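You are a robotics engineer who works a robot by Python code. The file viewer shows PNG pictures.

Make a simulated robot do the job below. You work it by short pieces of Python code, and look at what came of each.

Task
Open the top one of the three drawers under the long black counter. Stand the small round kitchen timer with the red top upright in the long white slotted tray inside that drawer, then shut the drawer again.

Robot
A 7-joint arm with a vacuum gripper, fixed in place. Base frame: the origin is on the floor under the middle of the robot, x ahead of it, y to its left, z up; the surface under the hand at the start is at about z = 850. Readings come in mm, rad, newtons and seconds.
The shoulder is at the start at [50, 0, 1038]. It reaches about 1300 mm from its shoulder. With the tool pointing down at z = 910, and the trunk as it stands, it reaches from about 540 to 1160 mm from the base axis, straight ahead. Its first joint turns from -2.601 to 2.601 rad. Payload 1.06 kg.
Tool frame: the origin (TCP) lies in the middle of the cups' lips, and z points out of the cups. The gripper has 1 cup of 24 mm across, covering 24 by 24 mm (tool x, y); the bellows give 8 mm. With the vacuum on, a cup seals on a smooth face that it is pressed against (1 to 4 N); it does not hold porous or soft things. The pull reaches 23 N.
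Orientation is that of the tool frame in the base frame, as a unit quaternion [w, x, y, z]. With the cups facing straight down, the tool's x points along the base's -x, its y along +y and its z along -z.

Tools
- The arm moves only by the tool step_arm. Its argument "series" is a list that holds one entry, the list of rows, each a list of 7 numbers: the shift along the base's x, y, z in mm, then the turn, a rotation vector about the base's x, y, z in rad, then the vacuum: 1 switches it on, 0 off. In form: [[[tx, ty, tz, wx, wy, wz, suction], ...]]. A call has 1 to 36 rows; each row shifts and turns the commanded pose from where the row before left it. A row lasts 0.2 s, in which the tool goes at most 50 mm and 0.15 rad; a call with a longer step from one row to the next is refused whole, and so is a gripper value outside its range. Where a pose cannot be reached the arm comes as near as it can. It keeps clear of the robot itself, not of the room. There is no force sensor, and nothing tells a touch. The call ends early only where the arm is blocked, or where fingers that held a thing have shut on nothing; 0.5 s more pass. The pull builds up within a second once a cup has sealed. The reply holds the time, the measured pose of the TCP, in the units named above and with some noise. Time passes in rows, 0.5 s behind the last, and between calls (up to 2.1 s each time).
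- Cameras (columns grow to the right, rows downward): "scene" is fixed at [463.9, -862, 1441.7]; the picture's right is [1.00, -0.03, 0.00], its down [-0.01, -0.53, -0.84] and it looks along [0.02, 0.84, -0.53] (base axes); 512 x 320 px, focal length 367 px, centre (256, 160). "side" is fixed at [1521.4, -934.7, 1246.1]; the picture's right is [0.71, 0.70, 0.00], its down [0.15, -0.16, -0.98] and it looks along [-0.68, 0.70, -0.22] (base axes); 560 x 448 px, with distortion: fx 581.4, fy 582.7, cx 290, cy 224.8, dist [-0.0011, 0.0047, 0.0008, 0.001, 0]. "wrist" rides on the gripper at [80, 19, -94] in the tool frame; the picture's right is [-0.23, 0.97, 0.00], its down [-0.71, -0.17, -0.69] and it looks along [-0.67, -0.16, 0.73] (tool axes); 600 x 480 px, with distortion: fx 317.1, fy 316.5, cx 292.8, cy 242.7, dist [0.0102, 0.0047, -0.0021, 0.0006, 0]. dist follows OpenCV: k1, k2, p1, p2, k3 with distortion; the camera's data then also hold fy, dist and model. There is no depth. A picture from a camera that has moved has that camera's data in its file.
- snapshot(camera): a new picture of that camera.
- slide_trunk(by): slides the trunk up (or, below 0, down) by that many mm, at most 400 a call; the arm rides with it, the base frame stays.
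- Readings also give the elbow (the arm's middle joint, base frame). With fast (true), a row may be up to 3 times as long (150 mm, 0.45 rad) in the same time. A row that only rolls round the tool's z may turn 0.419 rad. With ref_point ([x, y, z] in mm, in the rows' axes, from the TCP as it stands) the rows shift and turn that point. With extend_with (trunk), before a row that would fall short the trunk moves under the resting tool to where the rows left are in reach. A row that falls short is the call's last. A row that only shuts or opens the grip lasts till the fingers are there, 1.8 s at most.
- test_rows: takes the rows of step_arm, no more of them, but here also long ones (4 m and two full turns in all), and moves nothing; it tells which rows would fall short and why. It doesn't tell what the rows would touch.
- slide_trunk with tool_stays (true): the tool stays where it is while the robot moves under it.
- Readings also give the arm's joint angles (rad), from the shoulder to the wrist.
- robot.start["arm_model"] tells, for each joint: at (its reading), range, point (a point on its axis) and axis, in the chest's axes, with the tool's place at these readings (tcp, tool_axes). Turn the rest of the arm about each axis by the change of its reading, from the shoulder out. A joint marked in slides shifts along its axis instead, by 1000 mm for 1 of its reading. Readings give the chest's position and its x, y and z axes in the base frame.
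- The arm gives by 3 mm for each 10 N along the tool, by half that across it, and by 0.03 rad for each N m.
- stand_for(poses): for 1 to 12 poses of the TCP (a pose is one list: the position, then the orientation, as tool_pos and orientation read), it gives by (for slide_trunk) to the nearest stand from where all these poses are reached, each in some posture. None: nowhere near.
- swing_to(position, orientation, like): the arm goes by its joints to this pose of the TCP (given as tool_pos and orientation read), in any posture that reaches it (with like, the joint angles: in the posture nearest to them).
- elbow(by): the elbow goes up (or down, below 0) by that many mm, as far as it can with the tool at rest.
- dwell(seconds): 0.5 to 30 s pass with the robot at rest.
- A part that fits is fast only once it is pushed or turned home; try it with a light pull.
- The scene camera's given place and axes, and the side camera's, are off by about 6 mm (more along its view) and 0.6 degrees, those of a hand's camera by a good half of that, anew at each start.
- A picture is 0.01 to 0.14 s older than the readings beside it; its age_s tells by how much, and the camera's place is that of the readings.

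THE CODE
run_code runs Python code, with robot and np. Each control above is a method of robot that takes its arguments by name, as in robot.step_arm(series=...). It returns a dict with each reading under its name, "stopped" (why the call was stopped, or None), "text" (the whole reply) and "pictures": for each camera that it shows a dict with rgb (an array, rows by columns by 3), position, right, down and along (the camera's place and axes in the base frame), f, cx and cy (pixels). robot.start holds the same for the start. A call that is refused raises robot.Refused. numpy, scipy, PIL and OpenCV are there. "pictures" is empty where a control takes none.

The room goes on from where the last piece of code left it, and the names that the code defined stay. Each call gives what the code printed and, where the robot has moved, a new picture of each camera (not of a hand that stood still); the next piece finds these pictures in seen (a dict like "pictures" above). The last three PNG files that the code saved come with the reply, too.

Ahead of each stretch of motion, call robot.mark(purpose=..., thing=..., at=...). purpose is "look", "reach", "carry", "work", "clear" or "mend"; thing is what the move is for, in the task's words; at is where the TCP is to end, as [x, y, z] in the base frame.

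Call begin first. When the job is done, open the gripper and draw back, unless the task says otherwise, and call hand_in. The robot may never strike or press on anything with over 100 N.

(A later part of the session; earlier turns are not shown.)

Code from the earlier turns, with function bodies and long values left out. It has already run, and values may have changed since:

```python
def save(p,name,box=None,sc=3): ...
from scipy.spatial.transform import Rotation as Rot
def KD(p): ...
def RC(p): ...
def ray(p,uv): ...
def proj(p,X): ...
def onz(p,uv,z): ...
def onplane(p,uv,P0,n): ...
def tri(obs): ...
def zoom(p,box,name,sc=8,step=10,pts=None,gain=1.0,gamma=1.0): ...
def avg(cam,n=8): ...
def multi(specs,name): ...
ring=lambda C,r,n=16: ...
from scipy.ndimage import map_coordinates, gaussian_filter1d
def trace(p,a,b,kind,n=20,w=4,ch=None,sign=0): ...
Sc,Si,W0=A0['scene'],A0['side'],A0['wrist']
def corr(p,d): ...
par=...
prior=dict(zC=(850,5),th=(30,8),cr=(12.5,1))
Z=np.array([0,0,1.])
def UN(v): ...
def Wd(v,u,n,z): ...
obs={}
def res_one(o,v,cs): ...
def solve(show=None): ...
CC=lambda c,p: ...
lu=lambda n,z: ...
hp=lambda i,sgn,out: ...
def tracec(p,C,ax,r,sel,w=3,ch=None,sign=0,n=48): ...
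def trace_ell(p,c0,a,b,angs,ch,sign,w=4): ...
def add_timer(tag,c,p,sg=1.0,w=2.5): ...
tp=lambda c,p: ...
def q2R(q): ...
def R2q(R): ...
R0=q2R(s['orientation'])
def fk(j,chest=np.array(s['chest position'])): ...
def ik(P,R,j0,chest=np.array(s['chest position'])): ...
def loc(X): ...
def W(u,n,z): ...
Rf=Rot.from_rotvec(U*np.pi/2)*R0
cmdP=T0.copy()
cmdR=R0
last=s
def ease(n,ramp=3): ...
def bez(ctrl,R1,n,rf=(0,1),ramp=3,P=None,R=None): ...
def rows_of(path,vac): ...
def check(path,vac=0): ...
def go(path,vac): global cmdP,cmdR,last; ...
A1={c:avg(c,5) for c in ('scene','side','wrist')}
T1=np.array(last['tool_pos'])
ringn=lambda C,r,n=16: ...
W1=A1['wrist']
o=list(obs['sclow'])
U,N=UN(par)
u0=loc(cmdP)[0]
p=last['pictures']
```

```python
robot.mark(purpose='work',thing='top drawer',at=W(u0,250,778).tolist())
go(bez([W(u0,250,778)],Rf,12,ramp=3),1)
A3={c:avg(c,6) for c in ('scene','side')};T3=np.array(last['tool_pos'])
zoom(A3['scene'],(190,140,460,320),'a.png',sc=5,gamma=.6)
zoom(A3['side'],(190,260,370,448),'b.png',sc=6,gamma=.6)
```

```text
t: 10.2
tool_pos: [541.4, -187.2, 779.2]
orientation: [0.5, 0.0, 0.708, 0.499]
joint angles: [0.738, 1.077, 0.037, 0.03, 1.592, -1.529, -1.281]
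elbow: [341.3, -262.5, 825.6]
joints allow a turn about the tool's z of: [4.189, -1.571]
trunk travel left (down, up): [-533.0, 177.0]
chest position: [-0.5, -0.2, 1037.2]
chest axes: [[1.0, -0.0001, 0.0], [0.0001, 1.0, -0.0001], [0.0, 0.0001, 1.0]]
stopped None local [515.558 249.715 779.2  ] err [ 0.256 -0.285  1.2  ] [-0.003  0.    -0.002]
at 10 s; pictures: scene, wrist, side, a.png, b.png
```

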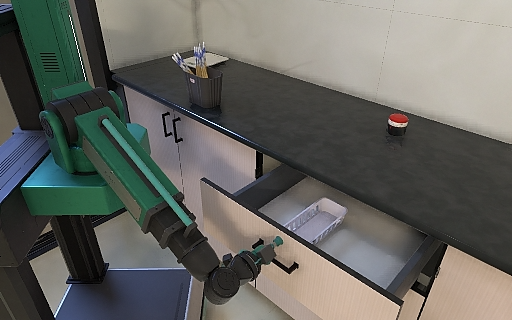

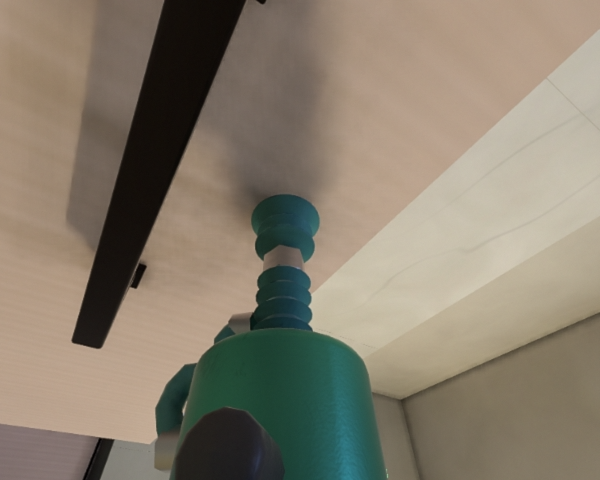

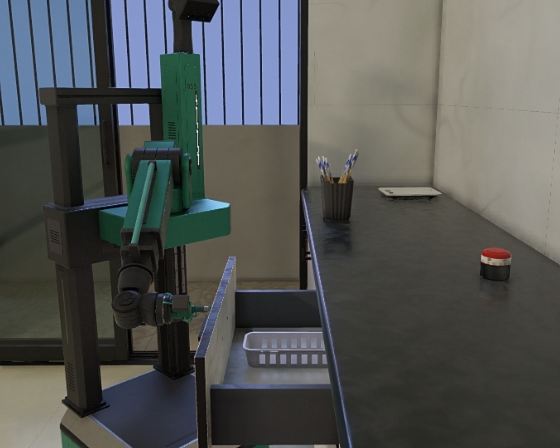

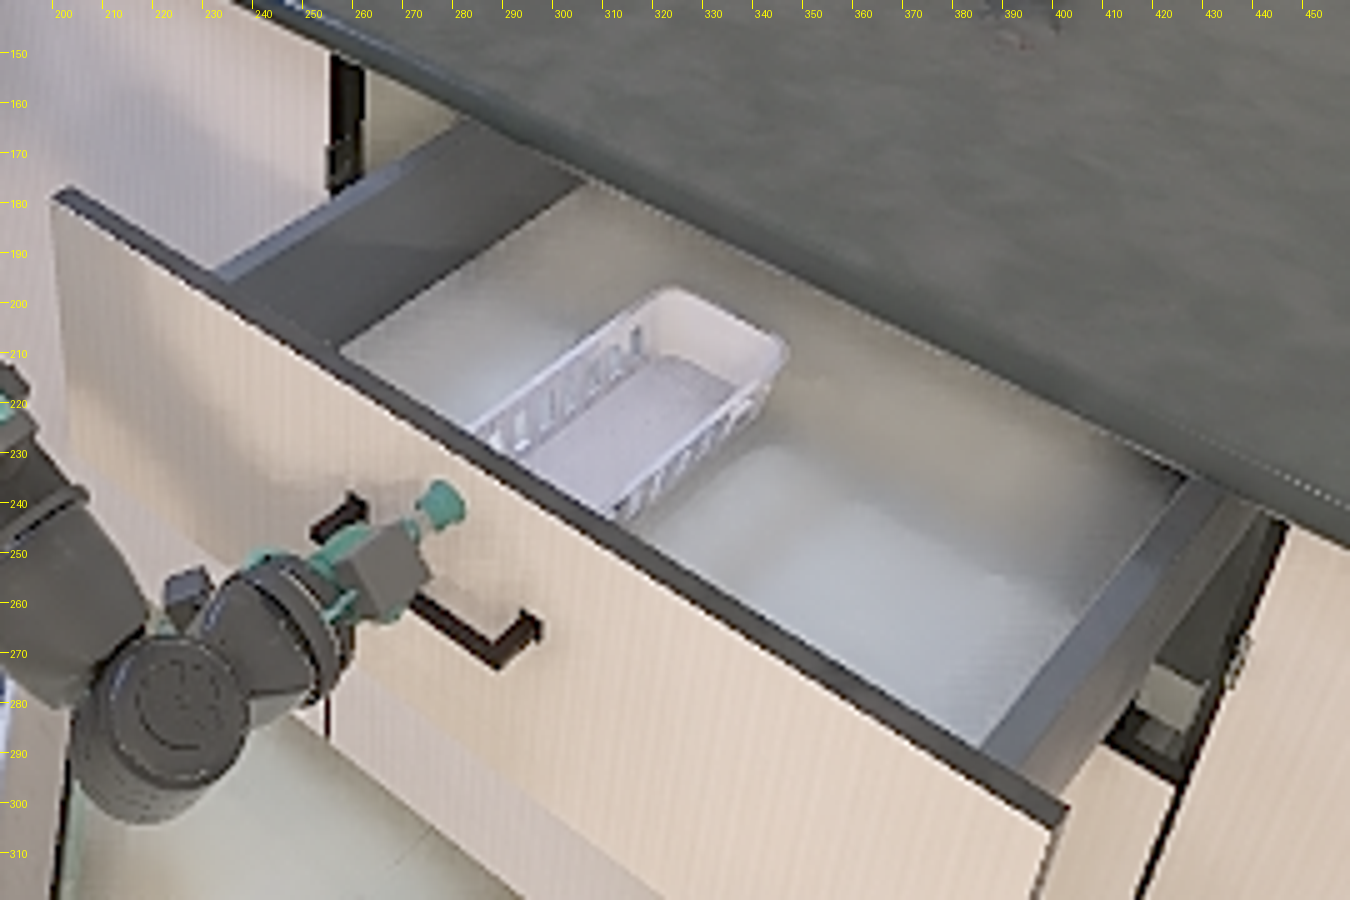

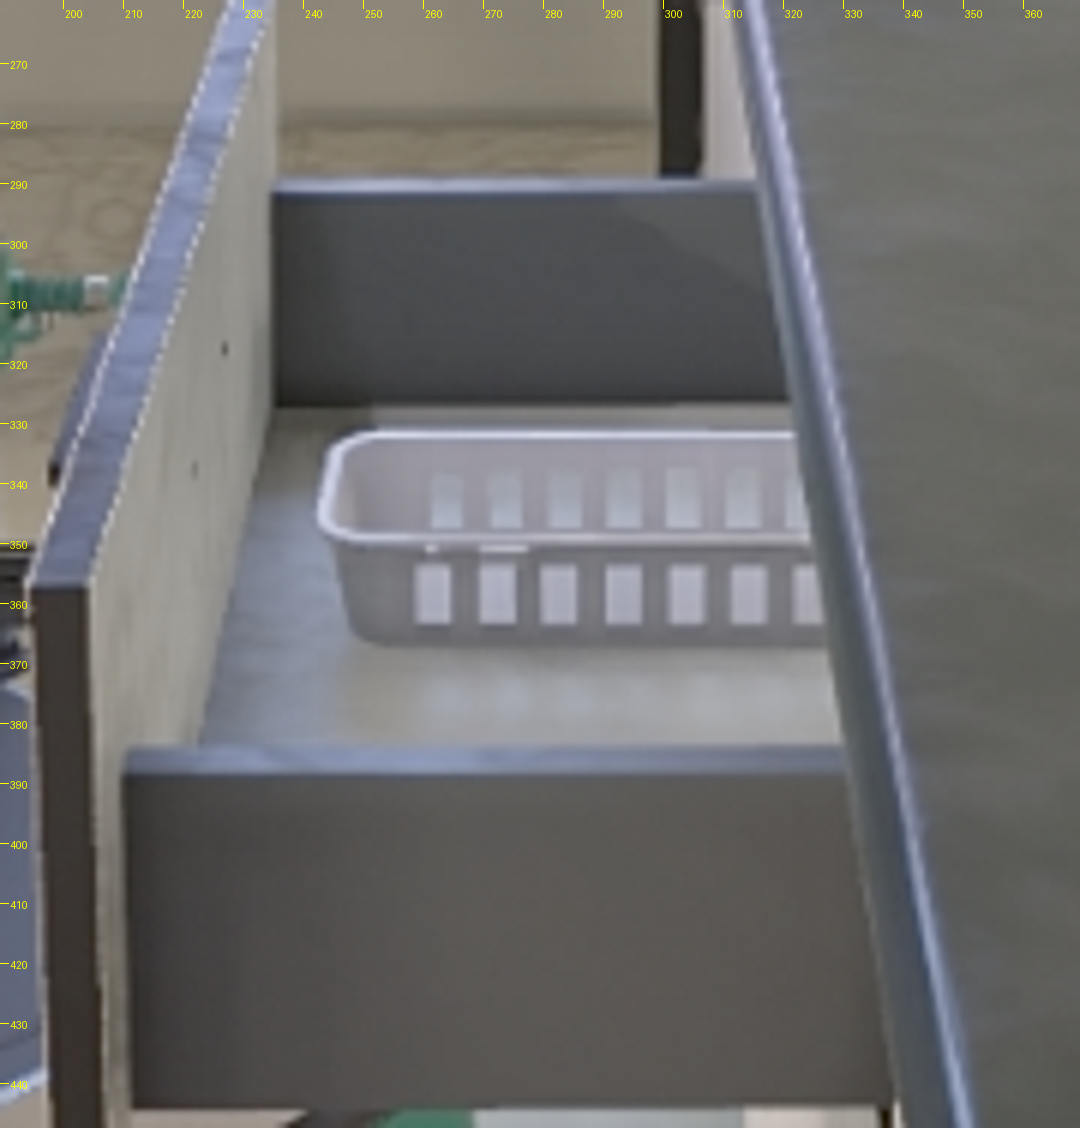

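```python
cS,cI=CC('scene',A3['scene']),CC('side',A3['side'])
def line3(pa,ua,pb,ub):
    o,d1=ray(pb,ub[0]);_,d2=ray(pb,ub[1]);n=np.cross(d1,d2)
    return [loc(onplane(pa,x,o,n)) for x in ua]
print('far rim',line3(cS,[(284,225),(321,198.3)],cI,[(255,331.8),(320,331.8)]))
print('near rim',line3(cS,[(311,241.5),(344.5,212.7)],cI,[(255,349.3),(320,349.3)]))
print('floor left',line3(cS,[(258,209.3),(305,177)],cI,[(237,327),(320,326.5)]))
print('front top',loc(tri([(cS,(399.5,305)),(cI,(194.5,357))])[0]),loc(tri([(cS,(403,300.5)),(cI,(204.5,357))])[0]))
for uv in[(244,340),(249,360),(290,367)]:print(loc(onz(cI,uv,683)),loc(onz(cI,uv,635)))
print(loc(onz(cS,(336,202),683)))
zoom(A3['scene'],(275,185,355,250),'a.png',sc=14,step=5,gamma=.8)
zoom(A3['side'],(100,240,230,350),'b.png',sc=9,gamma=.5)
zoom(Si,(300,55,390,175),'c.png',sc=9,gamma=.5)
```

```text
far rim [array([427.544, 381.824, 686.523]), array([433.133, 565.321, 687.844])]
near rim [array([527.945, 381.503, 687.591]), array([527.948, 557.95 , 686.532])]
floor left [array([282.055, 422.417, 638.755]), array([278.88 , 687.951, 637.599])]
front top [826.036 252.288 812.032] [825.897 268.66  811.248]
[466.311 308.465 683.   ] [357.934 299.958 635.   ]
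[571.279 326.589 683.   ] [471.847 319.627 635.   ]
[605.433 415.278 683.   ] [508.913 415.874 635.   ]
[476.734 588.945 683.   ]
at 10 s; pictures: a.png, b.png, c.png
```

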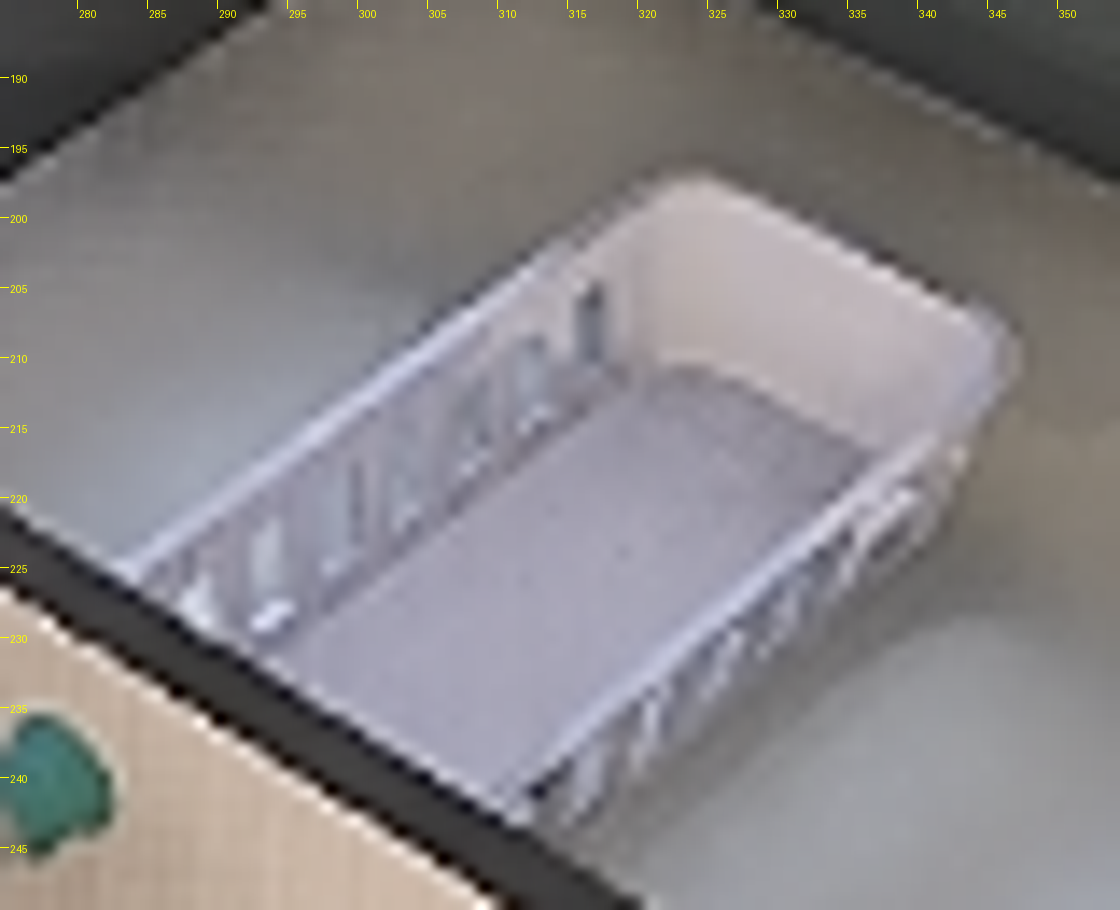

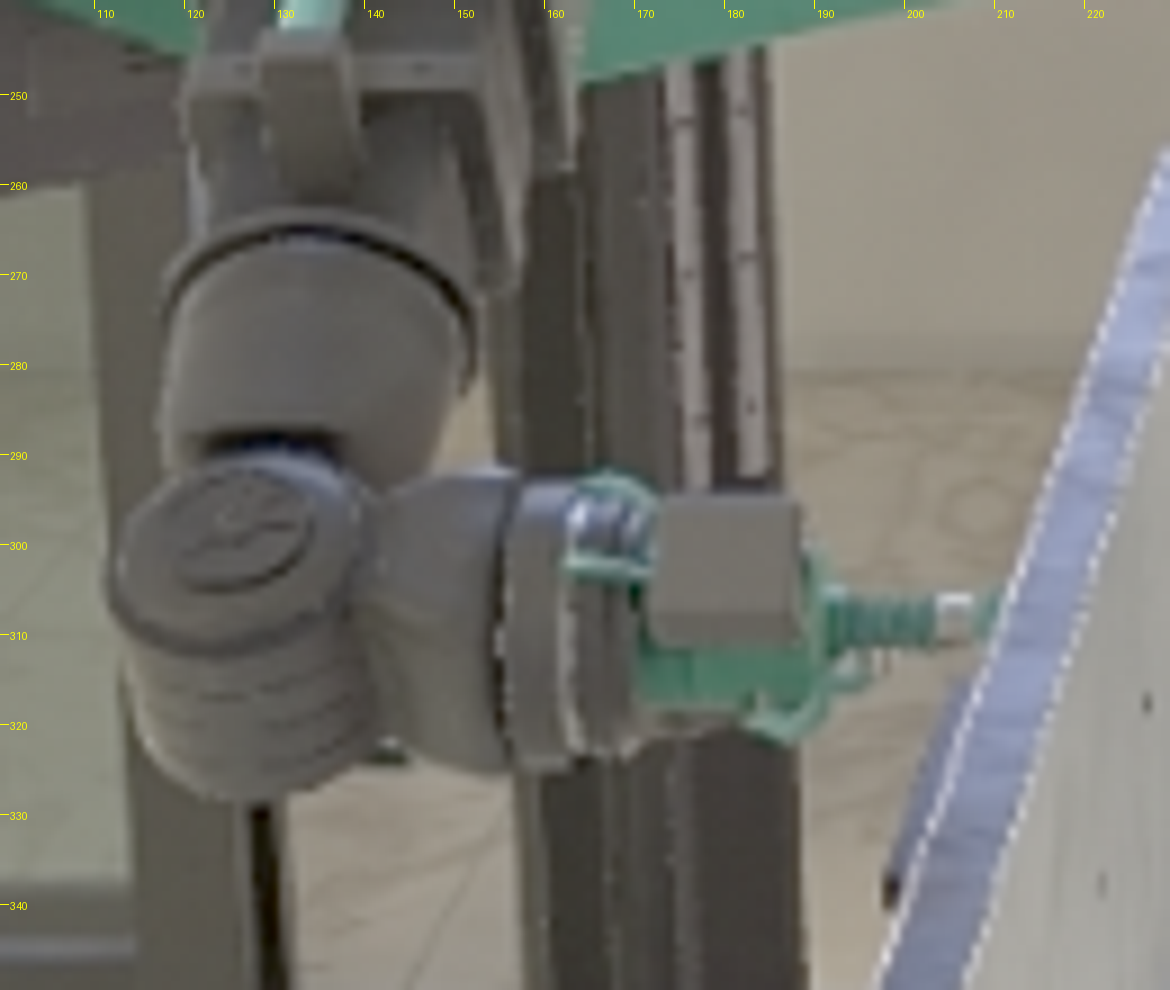

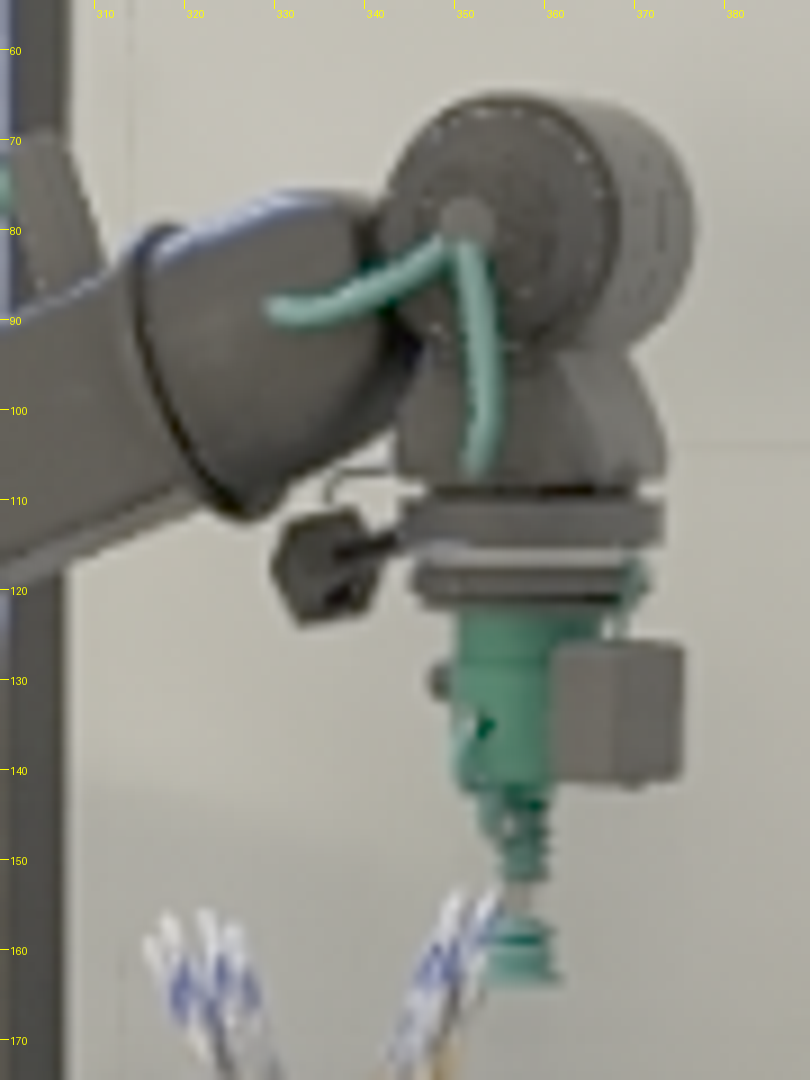

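```python
tu,tn,_=loc([par['tx'],par['ty'],0]);print(tu,tn)
from scipy.interpolate import CubicSpline
def spl(way,rots,R1,n,ramp=3):
    c=np.array([cmdP]+list(way));k=np.r_[0,np.cumsum(np.linalg.norm(np.diff(c,axis=0),axis=1))]
    t=np.linspace(0,k[-1],600);B=CubicSpline(k,c,bc_type='natural')(t)
    from scipy.interpolate import PchipInterpolator
    g=PchipInterpolator(k,[0]+list(rots))(t);rv=(R1*cmdR.inv()).as_rotvec()
    L=np.r_[0,np.cumsum(np.hypot(np.linalg.norm(np.diff(B,axis=0),axis=1),np.diff(g)*np.linalg.norm(rv)*330))];L/=L[-1]
    return [(np.array([np.interp(f,L,B[:,i]) for i in range(3)]),Rot.from_rotvec(rv*np.interp(f,L,g))*cmdR) for f in ease(n,ramp)]
path=spl([W(u0+1,218,790),W(522,208,845),W(525,265,915),W(522,450,970),W(513,720,990),W(tu,tn,960)],[.03,.17,.42,.8,1,1],R0,25)
check(path)
```

```text
509.17184895059245 868.6571137964028
[515. 238. 781.] wrist [515.  45. 783.] cam [445. 143. 739.] [ 0.76  1.08  0.03  0.03  1.57 -1.55 -1.27] 12.5 0.01
[516. 218. 790.] wrist [516.  25. 800.] cam [446. 122. 752.] [ 0.8   1.11  0.03  0.03  1.52 -1.57 -1.24] 22.3 0.038
[519. 207. 813.] wrist [519.  15. 839.] cam [449. 108. 783.] [ 0.82  1.18  0.02  0.02  1.43 -1.56 -1.18] 25.2 0.088
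[522. 207. 840.] wrist [521.  20. 887.] cam [451. 105. 821.] [ 0.82  1.27  0.01  0.01  1.33 -1.53 -1.08] 26.9 0.11
[524. 215. 865.] wrist [523.  34. 932.] cam [453. 112. 857.] [ 0.78  1.36  0.01  0.01  1.22 -1.5  -0.98] 27.0 0.11
[525. 230. 886.] wrist [524.  58. 973.] cam [454. 126. 890.] [ 0.74  1.44  0.01  0.01  1.11 -1.47 -0.88] 25.3 0.114
[525. 249. 904.] wrist [ 525.   87. 1010.] cam [455. 146. 919.] [ 0.68  1.51  0.01  0.01  0.99 -1.45 -0.77] 25.8 0.113
[525. 272. 919.] wrist [ 525.  123. 1042.] cam [455. 172. 946.] [ 0.61  1.58  0.01  0.01  0.87 -1.44 -0.66] 28.1 0.108
[525. 297. 932.] wrist [ 525.  162. 1070.] cam [455. 201. 969.] [ 0.53  1.64  0.01  0.01  0.75 -1.44 -0.55] 28.8 0.106
[525. 325. 943.] wrist [ 524.  205. 1094.] cam [454. 232. 990.] [ 0.45  1.68  0.02  0.02  0.63 -1.45 -0.45] 29.0 0.105
[524. 353. 952.] wrist [ 524.  249. 1114.] cam [ 454.  266. 1008.] [ 0.37  1.71  0.03  0.03  0.52 -1.48 -0.36] 30.0 0.103
[524. 384. 959.] wrist [ 524.  297. 1131.] cam [ 453.  303. 1023.] [ 0.29  1.74  0.04  0.04  0.41 -1.51 -0.27] 31.7 0.098
[523. 418. 965.] wrist [ 523.  346. 1144.] cam [ 453.  343. 1036.] [ 0.22  1.75  0.05  0.05  0.32 -1.54 -0.19] 34.2 0.09
[522. 455. 971.] wrist [ 522.  397. 1155.] cam [ 452.  386. 1048.] [ 0.14  1.76  0.07  0.07  0.24 -1.58 -0.12] 37.9 0.075
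[521. 494. 977.] wrist [ 521.  449. 1164.] cam [ 451.  430. 1058.] [ 0.08  1.77  0.09  0.09  0.18 -1.61 -0.06] 39.6 0.067
[519. 534. 983.] wrist [ 519.  500. 1173.] cam [ 449.  475. 1068.] [ 0.02  1.77  0.1   0.1   0.13 -1.65 -0.  ] 39.9 0.065
[518. 574. 988.] wrist [ 518.  552. 1179.] cam [ 448.  521. 1076.] [-0.04  1.77  0.12  0.12  0.08 -1.69  0.05] 40.7 0.06
[516. 616. 991.] wrist [ 516.  604. 1184.] cam [ 446.  567. 1082.] [-0.08  1.77  0.14  0.14  0.04 -1.72  0.09] 41.9 0.052
[515. 659. 993.] wrist [ 515.  655. 1186.] cam [ 445.  614. 1086.] [-0.13  1.76  0.16  0.16  0.01 -1.74  0.13] 43.3 0.039
[514. 704. 991.] wrist [ 514.  703. 1184.] cam [ 443.  661. 1085.] [-0.17  1.75  0.18  0.18  0.   -1.75  0.17] 44.7 0.021
[512. 749. 986.] wrist [ 512.  749. 1179.] cam [ 442.  706. 1080.] [-0.2   1.73  0.2   0.2  -0.   -1.73  0.2 ] 45.2 0.002
[511. 793. 978.] wrist [ 511.  793. 1171.] cam [ 441.  750. 1072.] [-0.23  1.72  0.21  0.21 -0.   -1.72  0.23] 45.3 0.0
[510. 831. 969.] wrist [ 510.  831. 1162.] cam [ 440.  788. 1063.] [-0.25  1.71  0.23  0.23 -0.   -1.71  0.25] 38.8 0.0
[509. 856. 963.] wrist [ 509.  856. 1156.] cam [ 439.  813. 1057.] [-0.26  1.7   0.24  0.24 -0.   -1.7   0.26] 25.9 0.0
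[509. 869. 960.] wrist [ 509.  869. 1153.] cam [ 439.  826. 1054.] [-0.27  1.69  0.24  0.24 -0.   -1.69  0.27] 12.9 0.0
every row is in reach
at 10 s; pictures: scene, wrist, side
```

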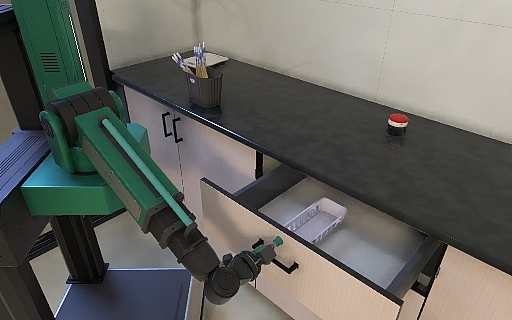

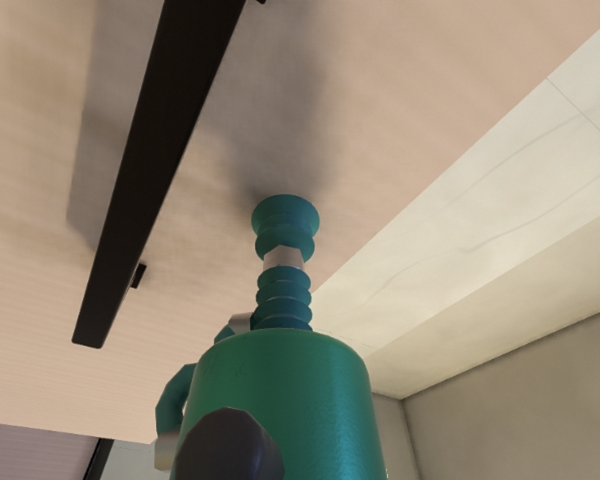

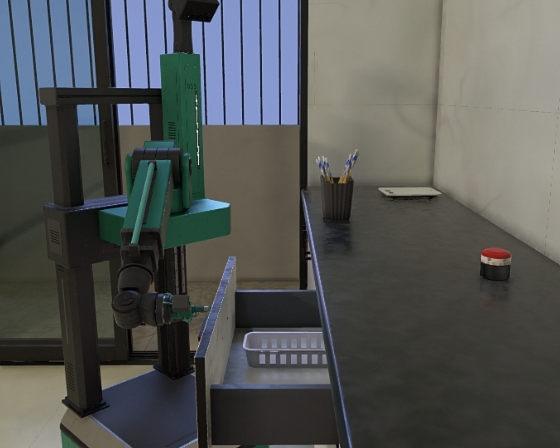

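```python
robot.mark(purpose='clear',thing='top drawer',at=W(u0+1,222,786).tolist())
go([(cmdP,cmdR)]*2+[(W(u0,246,778),Rf),(W(u0,234,780),Rf),(W(u0+1,222,786),Rf)],0)
path=spl([W(522,213,845),W(525,265,915),W(522,450,970),W(513,720,985),W(tu,tn,955)],[.17,.42,.8,1,1],R0,24)
robot.mark(purpose='reach',thing='kitchen timer',at=W(tu,tn,910).tolist())
go(path,0)
A4={c:avg(c,5) for c in ('scene','side','wrist')};T4=np.array(last['tool_pos'])
v=par
tp=lambda c,p:np.vstack([proj(CC(c,p),ring(np.array([v['tx'],v['ty'],z]),r,24)) for z,r in((v['tz1'],v['tr']),(v['tz0'],v['tr']),(v['zC'],30),(910,22))]+[proj(CC(c,p),ring(T4,12.5))])
multi([dict(p=A4['scene'],box=(380,90,420,142),sc=15,pts=tp('scene',A4['scene']),gamma=.7),dict(p=A4['side'],box=(475,215,520,286),sc=12,gamma=.7,pts=tp('side',A4['side']))],'a.png')
zoom(A4['wrist'],(180,40,390,270),'b.png',sc=5,gamma=.7,pts=tp('wrist',A4['wrist']))
```

```text
t: 12.0
tool_pos: [522.4, -207.2, 787.6]
orientation: [0.5, -0.002, 0.708, 0.499]
joint angles: [0.796, 1.089, 0.035, 0.028, 1.564, -1.58, -1.269]
elbow: [321.3, -279.8, 832.3]
joints allow a turn about the tool's z of: [4.189, -1.745]
trunk travel left (down, up): [-533.0, 177.0]
chest position: [-0.6, -0.3, 1037.3]
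chest axes: [[1.0, 0.0001, 0.0001], [-0.0001, 1.0, 0.0], [-0.0001, 0.0, 1.0]]
stopped None local [516.225 222.137 787.6  ] err [-0.077  0.137  1.6  ] [-0.005 -0.002  0.001]
t: 17.1
tool_pos: [976.4, 256.0, 956.1]
orientation: [0.0, 0.0, 1.0, 0.0]
joint angles: [-0.269, 1.686, 0.246, 0.241, 0.0, -1.684, 0.269]
elbow: [883.4, 227.1, 1136.6]
joints allow a turn about the tool's z of: [2.618, -3.142]
trunk travel left (down, up): [-533.0, 177.0]
chest position: [-0.5, -0.2, 1037.3]
chest axes: [[1.0, 0.0, 0.0], [0.0, 1.0, -0.0001], [0.0, 0.0001, 1.0]]
stopped None local [510.654 870.704 956.1  ] err [1.482 2.047 1.1  ] [0. 0. 0.]
at 17 s; pictures: scene, wrist, side, a.png, b.png
```

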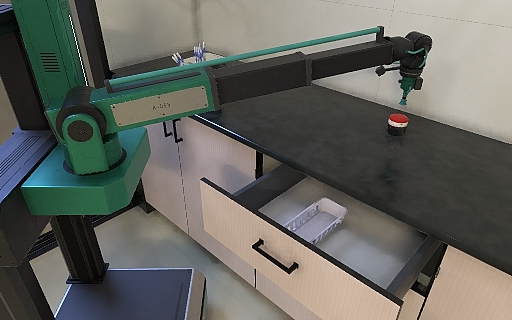

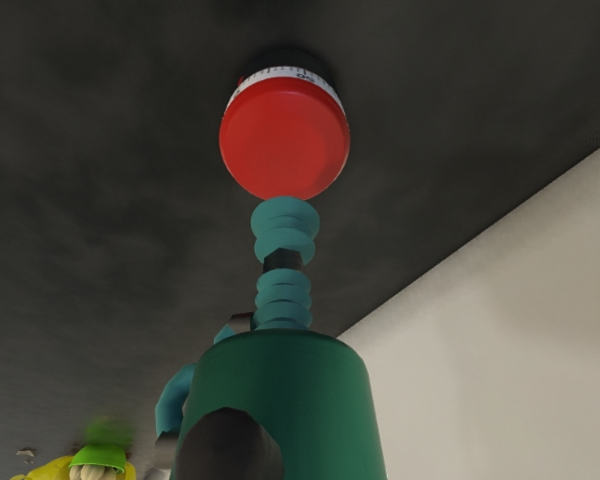

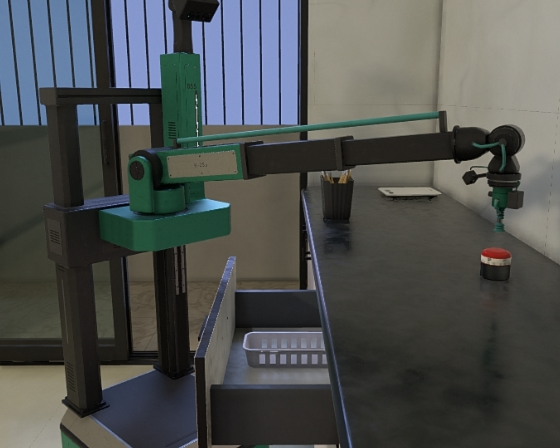

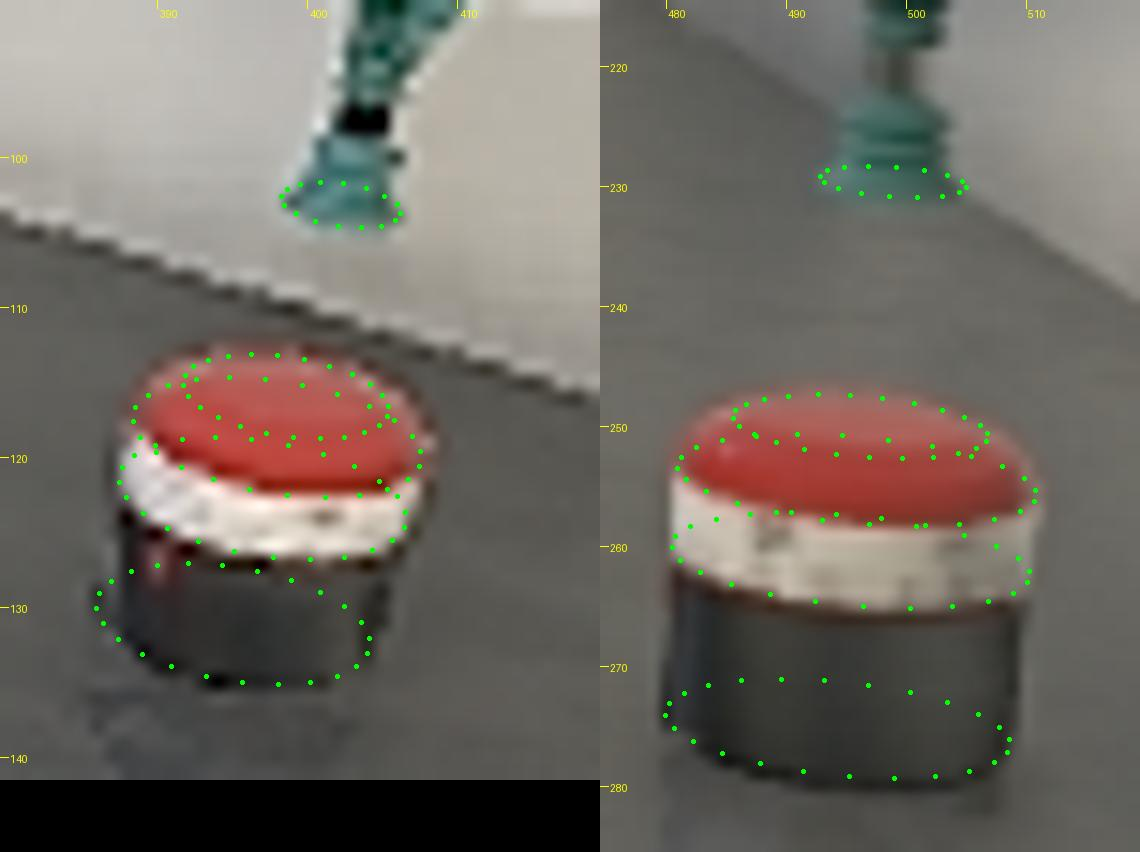

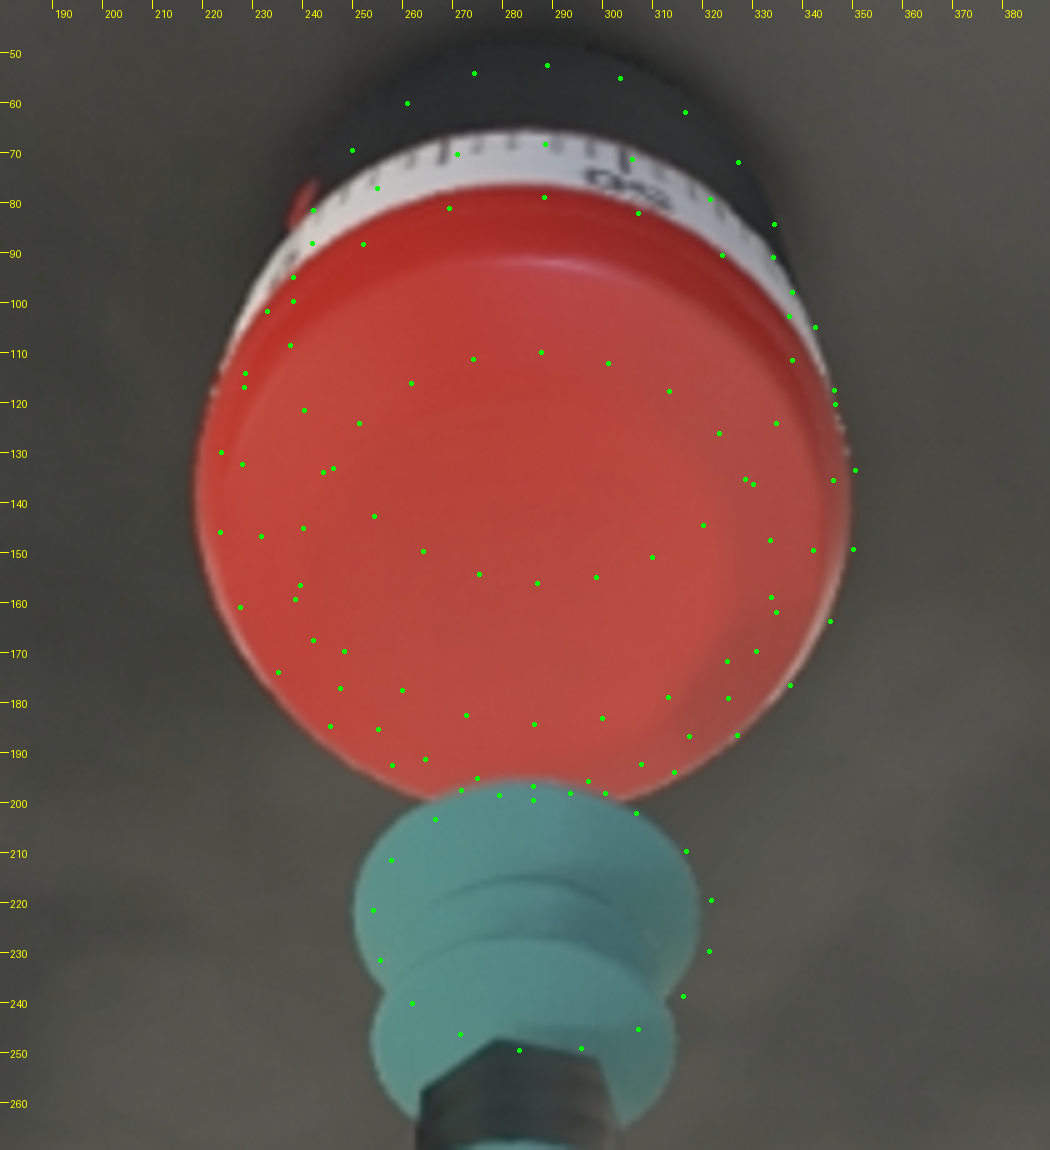

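```python
add_timer('w4','wrist',A4['wrist'],2.5,5)
obs['cup_sc4']=('scene',A4['scene'],'pt',(402.3,103.4),lambda v:T4,.6)
obs['cup_si4']=('side',A4['side'],'pt',(498.6,230.2),lambda v:T4,.6)
solve()
C=np.array([par['tx'],par['ty'],0]);print(C,cmdP)
C[:2]=(C[:2]+cmdP[:2])/2-[0.5,0]
robot.mark(purpose='reach',thing='kitchen timer',at=(C+Z*907).tolist())
go([(C+Z*z,R0) for z in(944,929,917,911,907,907)],[0,0,0,1,1,1])
```

```text
yaw=-44.9±0.1 nF=498.5±1.3 uL=199.0±2.5 uR=829.9±1.6 z1=607.1±1.3 z2=413.5±2.0 nE=472.5±1.2 zC=852.6±3.2 th=25.4±4.0 nB=1049.7±5.8 uh=514.6±1.3 hw=58.7±0.6 hd=27.9±0.8 zh1=735.1±0.6 dz=210.2±1.2 tx=972.8±0.8 ty=255.0±0.5 tr=30.7±0.5 tz1=900.4±0.8 tz0=885.2±0.9 cr=12.6±0.2 nE2=471.9±2.8
scene [ 1.1  0.5  4.1 -2.8  0.5  8.2]
side [-3.3 -0.6  0.1  1.2  3.3 -1.8]
wrist [ 2.2  1.3  8.8  4.3 -4.   2.3]
{'scL': 0.16, 'scR': 0.05, 'scg1': 0.03, 'scg2': 0.04, 'sclow': 0.06, 'silow': 0.11, 'wfront': 0.31, 'sc_back': 0.1, 'si_back': 0.11, 'w_back': 0.09, 'ha': 0.29, 'hb': 0.04, 'hc': 0.41, 'hd': 0.05, 'he': 0.13, 'hf': 0.12, 'hg': 0.15, 'hh': 0.25, 'hi': 0.14, 'hj': 0.24, 'hk': 0.17, 'hl': 0.19, 'hm': 0.14, 'hn': 0.13, 'cup_sc0': 0.14, 'cup_si0': 0.34, 'lip': 0.23, 't_sc': 0.27, 't_si': 0.26, 't_w': 0.22, 'tAsc': 0.2, 'tBsc': 0.12, 'tAsi': 0.24, 'tBsi': 0.26, 'tAw0': 0.17, 'tBw0': 0.16, 'cup_sc1': 0.25, 'cup_si1': 0.17, 'w1R': 0.07, 'w1h': 0.39, 'w1r': 0.44, 'tAw4': 0.65, 'tBw4': 2.02, 'cup_sc4': 0.15, 'cup_si4': 0.42}
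[972.79  254.971   0.   ] [973.905 255.597 955.   ]
t: 18.4
tool_pos: [972.4, 256.1, 910.4]
orientation: [0.001, -0.001, 1.0, 0.001]
joint angles: [-0.269, 1.639, 0.243, 0.237, 0.002, -1.637, 0.269]
elbow: [878.1, 227.9, 1096.2]
joints allow a turn about the tool's z of: [2.618, -3.142]
trunk travel left (down, up): [-533.0, 177.0]
chest position: [-0.8, 0.3, 1039.0]
chest axes: [[1.0, 0.0002, 0.0006], [-0.0002, 1.0, 0.0], [-0.0006, 0.0, 1.0]]
stopped None local [507.751 867.951 910.4  ] err [-0.893  0.262  3.4  ] [ 0.002 -0.002  0.002]
at 18 s; pictures: scene, wrist, side
```

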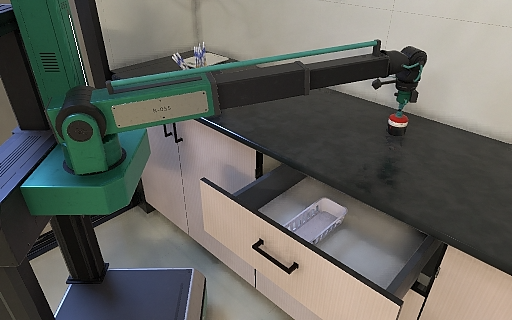

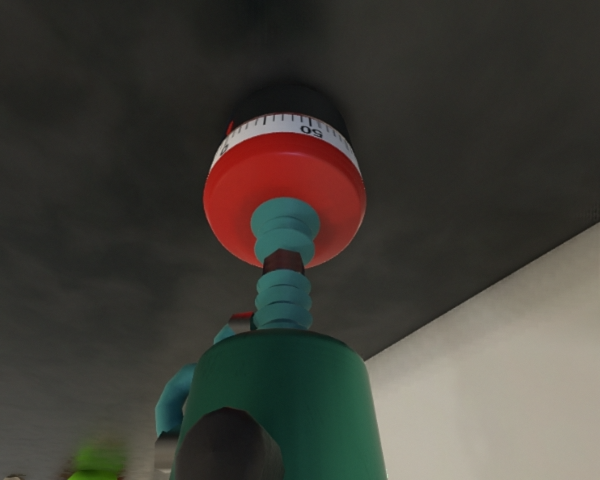

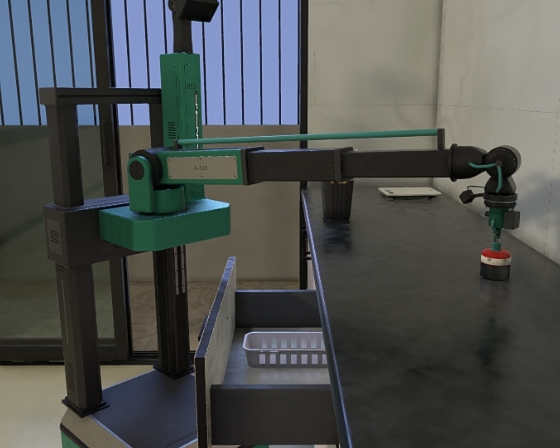

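```python
A5={c:avg(c,3) for c in ('wrist',)};T5=np.array(last['tool_pos'])
robot.mark(purpose='carry',thing='kitchen timer',at=W(479,385,700).tolist())
go([(C+Z*z-N*dn,R0) for z,dn in((910,0),(917,0),(930,1),(945,6),(955,14))],1)
```

```text
t: 19.8
tool_pos: [963.2, 244.2, 956.2]
orientation: [0.0, 0.0, 1.0, 0.001]
joint angles: [-0.262, 1.688, 0.239, 0.234, 0.002, -1.686, 0.262]
elbow: [866.6, 217.9, 1140.8]
joints allow a turn about the tool's z of: [2.618, -3.142]
trunk travel left (down, up): [-533.0, 177.0]
chest position: [0.8, 1.9, 1038.8]
chest axes: [[1.0, -0.0001, -0.0001], [0.0001, 1.0, -0.0001], [0.0001, 0.0001, 1.0]]
stopped None local [509.639 853.028 956.2  ] err [ 0.994 -0.661  1.2  ] [0.002 0.    0.   ]
at 20 s; pictures: scene, wrist, side
```

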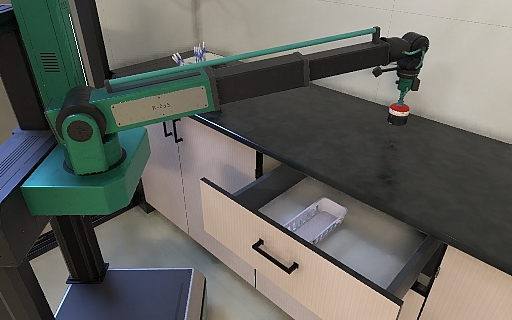

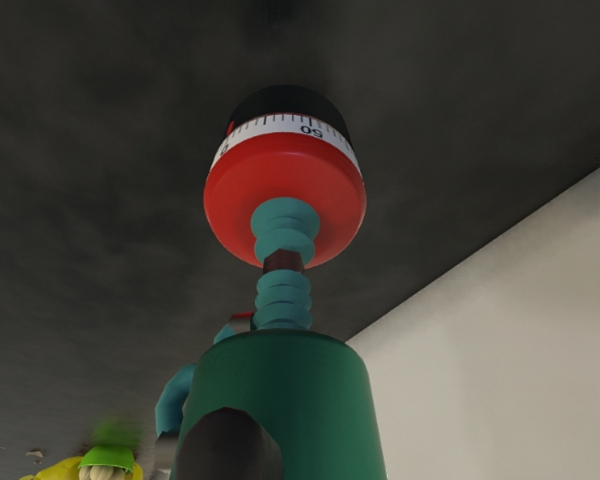

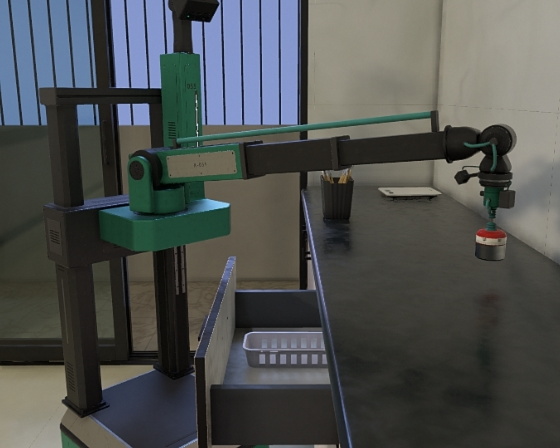

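```python
def poly(way,R1,n,rots=None,rad=40,ramp=3):
    c=np.array([cmdP]+list(way));k=np.r_[0,np.cumsum(np.linalg.norm(np.diff(c,axis=0),axis=1))]
    t=np.linspace(0,k[-1],int(k[-1])+1);g=np.r_[0,rots] if rots is not None else k/k[-1]
    B=np.array([np.interp(t,k,x) for x in list(c.T)+[g]]).T
    m=min(len(t)-1,4*rad);Bp=np.vstack([2*B[0]-B[m:0:-1],B,2*B[-1]-B[-2:-m-2:-1]]);B=gaussian_filter1d(Bp,rad,axis=0,mode='nearest')[m:m+len(t)]
    B[0]=np.r_[c[0],0];B[-1]=np.r_[c[-1],1];rv=(R1*cmdR.inv()).as_rotvec()
    L=np.r_[0,np.cumsum(np.linalg.norm(np.diff(B*[1,1,1,np.linalg.norm(rv)*330],axis=0),axis=1))];L/=L[-1]
    return [(np.array([np.interp(f,L,B[:,i]) for i in range(3)]),Rot.from_rotvec(rv*np.interp(f,L,B[:,3]))*cmdR) for f in ease(n,ramp)]
path=poly([W(480,385,968),W(479,385,775)],R0,20,rad=45)
print(np.array([loc(p) for p,_ in path]).round(0))
t=robot.test_rows(series=[rows_of(path,1)])['text'];print(t)
L_=np.array([loc(p) for p,_ in path])
clear=np.min(np.hypot(np.maximum(0,472-31-L_[:,1]),np.maximum(0,L_[:,2]-60-852)));print(clear)
if 'every row' in t and clear>35:
    go(path,1)
    A6={c:avg(c,5) for c in ('scene','side','wrist')};T6=np.array(last['tool_pos'])
    pts=[W(u,n,687) for u in(430,528) for n in range(330,580,20)]+[W(u,n,687) for u in(460,480,500) for n in(308,585)]
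    zoom(A6['wrist'],(0,0,600,480),'a.png',sc=2.4,step=50,pts=proj(CC('wrist',A6['wrist']),pts),gamma=.7)
    zoom(A6['side'],(190,200,370,400),'b.png',sc=6,gamma=.6,pts=proj(CC('side',A6['side']),pts+list(ring(T6-Z*59,30))))
```

```text
[[508. 843. 955.]
 [507. 823. 956.]
 [505. 792. 957.]
 [503. 755. 958.]
 [500. 719. 959.]
 [498. 683. 960.]
 [496. 646. 961.]
 [494. 610. 962.]
 [492. 574. 963.]
 [489. 538. 964.]
 [487. 501. 965.]
 [485. 465. 965.]
 [483. 429. 962.]
 [481. 398. 944.]
 [480. 387. 910.]
 [480. 385. 874.]
 [479. 385. 837.]
 [479. 385. 806.]
 [479. 385. 785.]
 [479. 385. 775.]]
every row is in reach
43.287449342460036
t: 24.2
tool_pos: [611.8, -67.0, 774.9]
orientation: [0.0, 0.0, 1.0, 0.001]
joint angles: [0.119, 1.449, 0.047, 0.042, 0.002, -1.447, -0.119]
elbow: [514.4, -52.0, 982.2]
joints allow a turn about the tool's z of: [3.142, -2.793]
trunk travel left (down, up): [-533.0, 177.0]
chest position: [0.7, 1.9, 1038.8]
chest axes: [[1.0, 0.0, 0.0], [0.0, 1.0, -0.0001], [0.0, 0.0001, 1.0]]
stopped None local [480.538 384.54  774.9  ] err [ 1.538 -0.46  -0.1  ] [0.002 0.    0.   ]
at 24 s; pictures: scene, wrist, side, a.png, b.png
```

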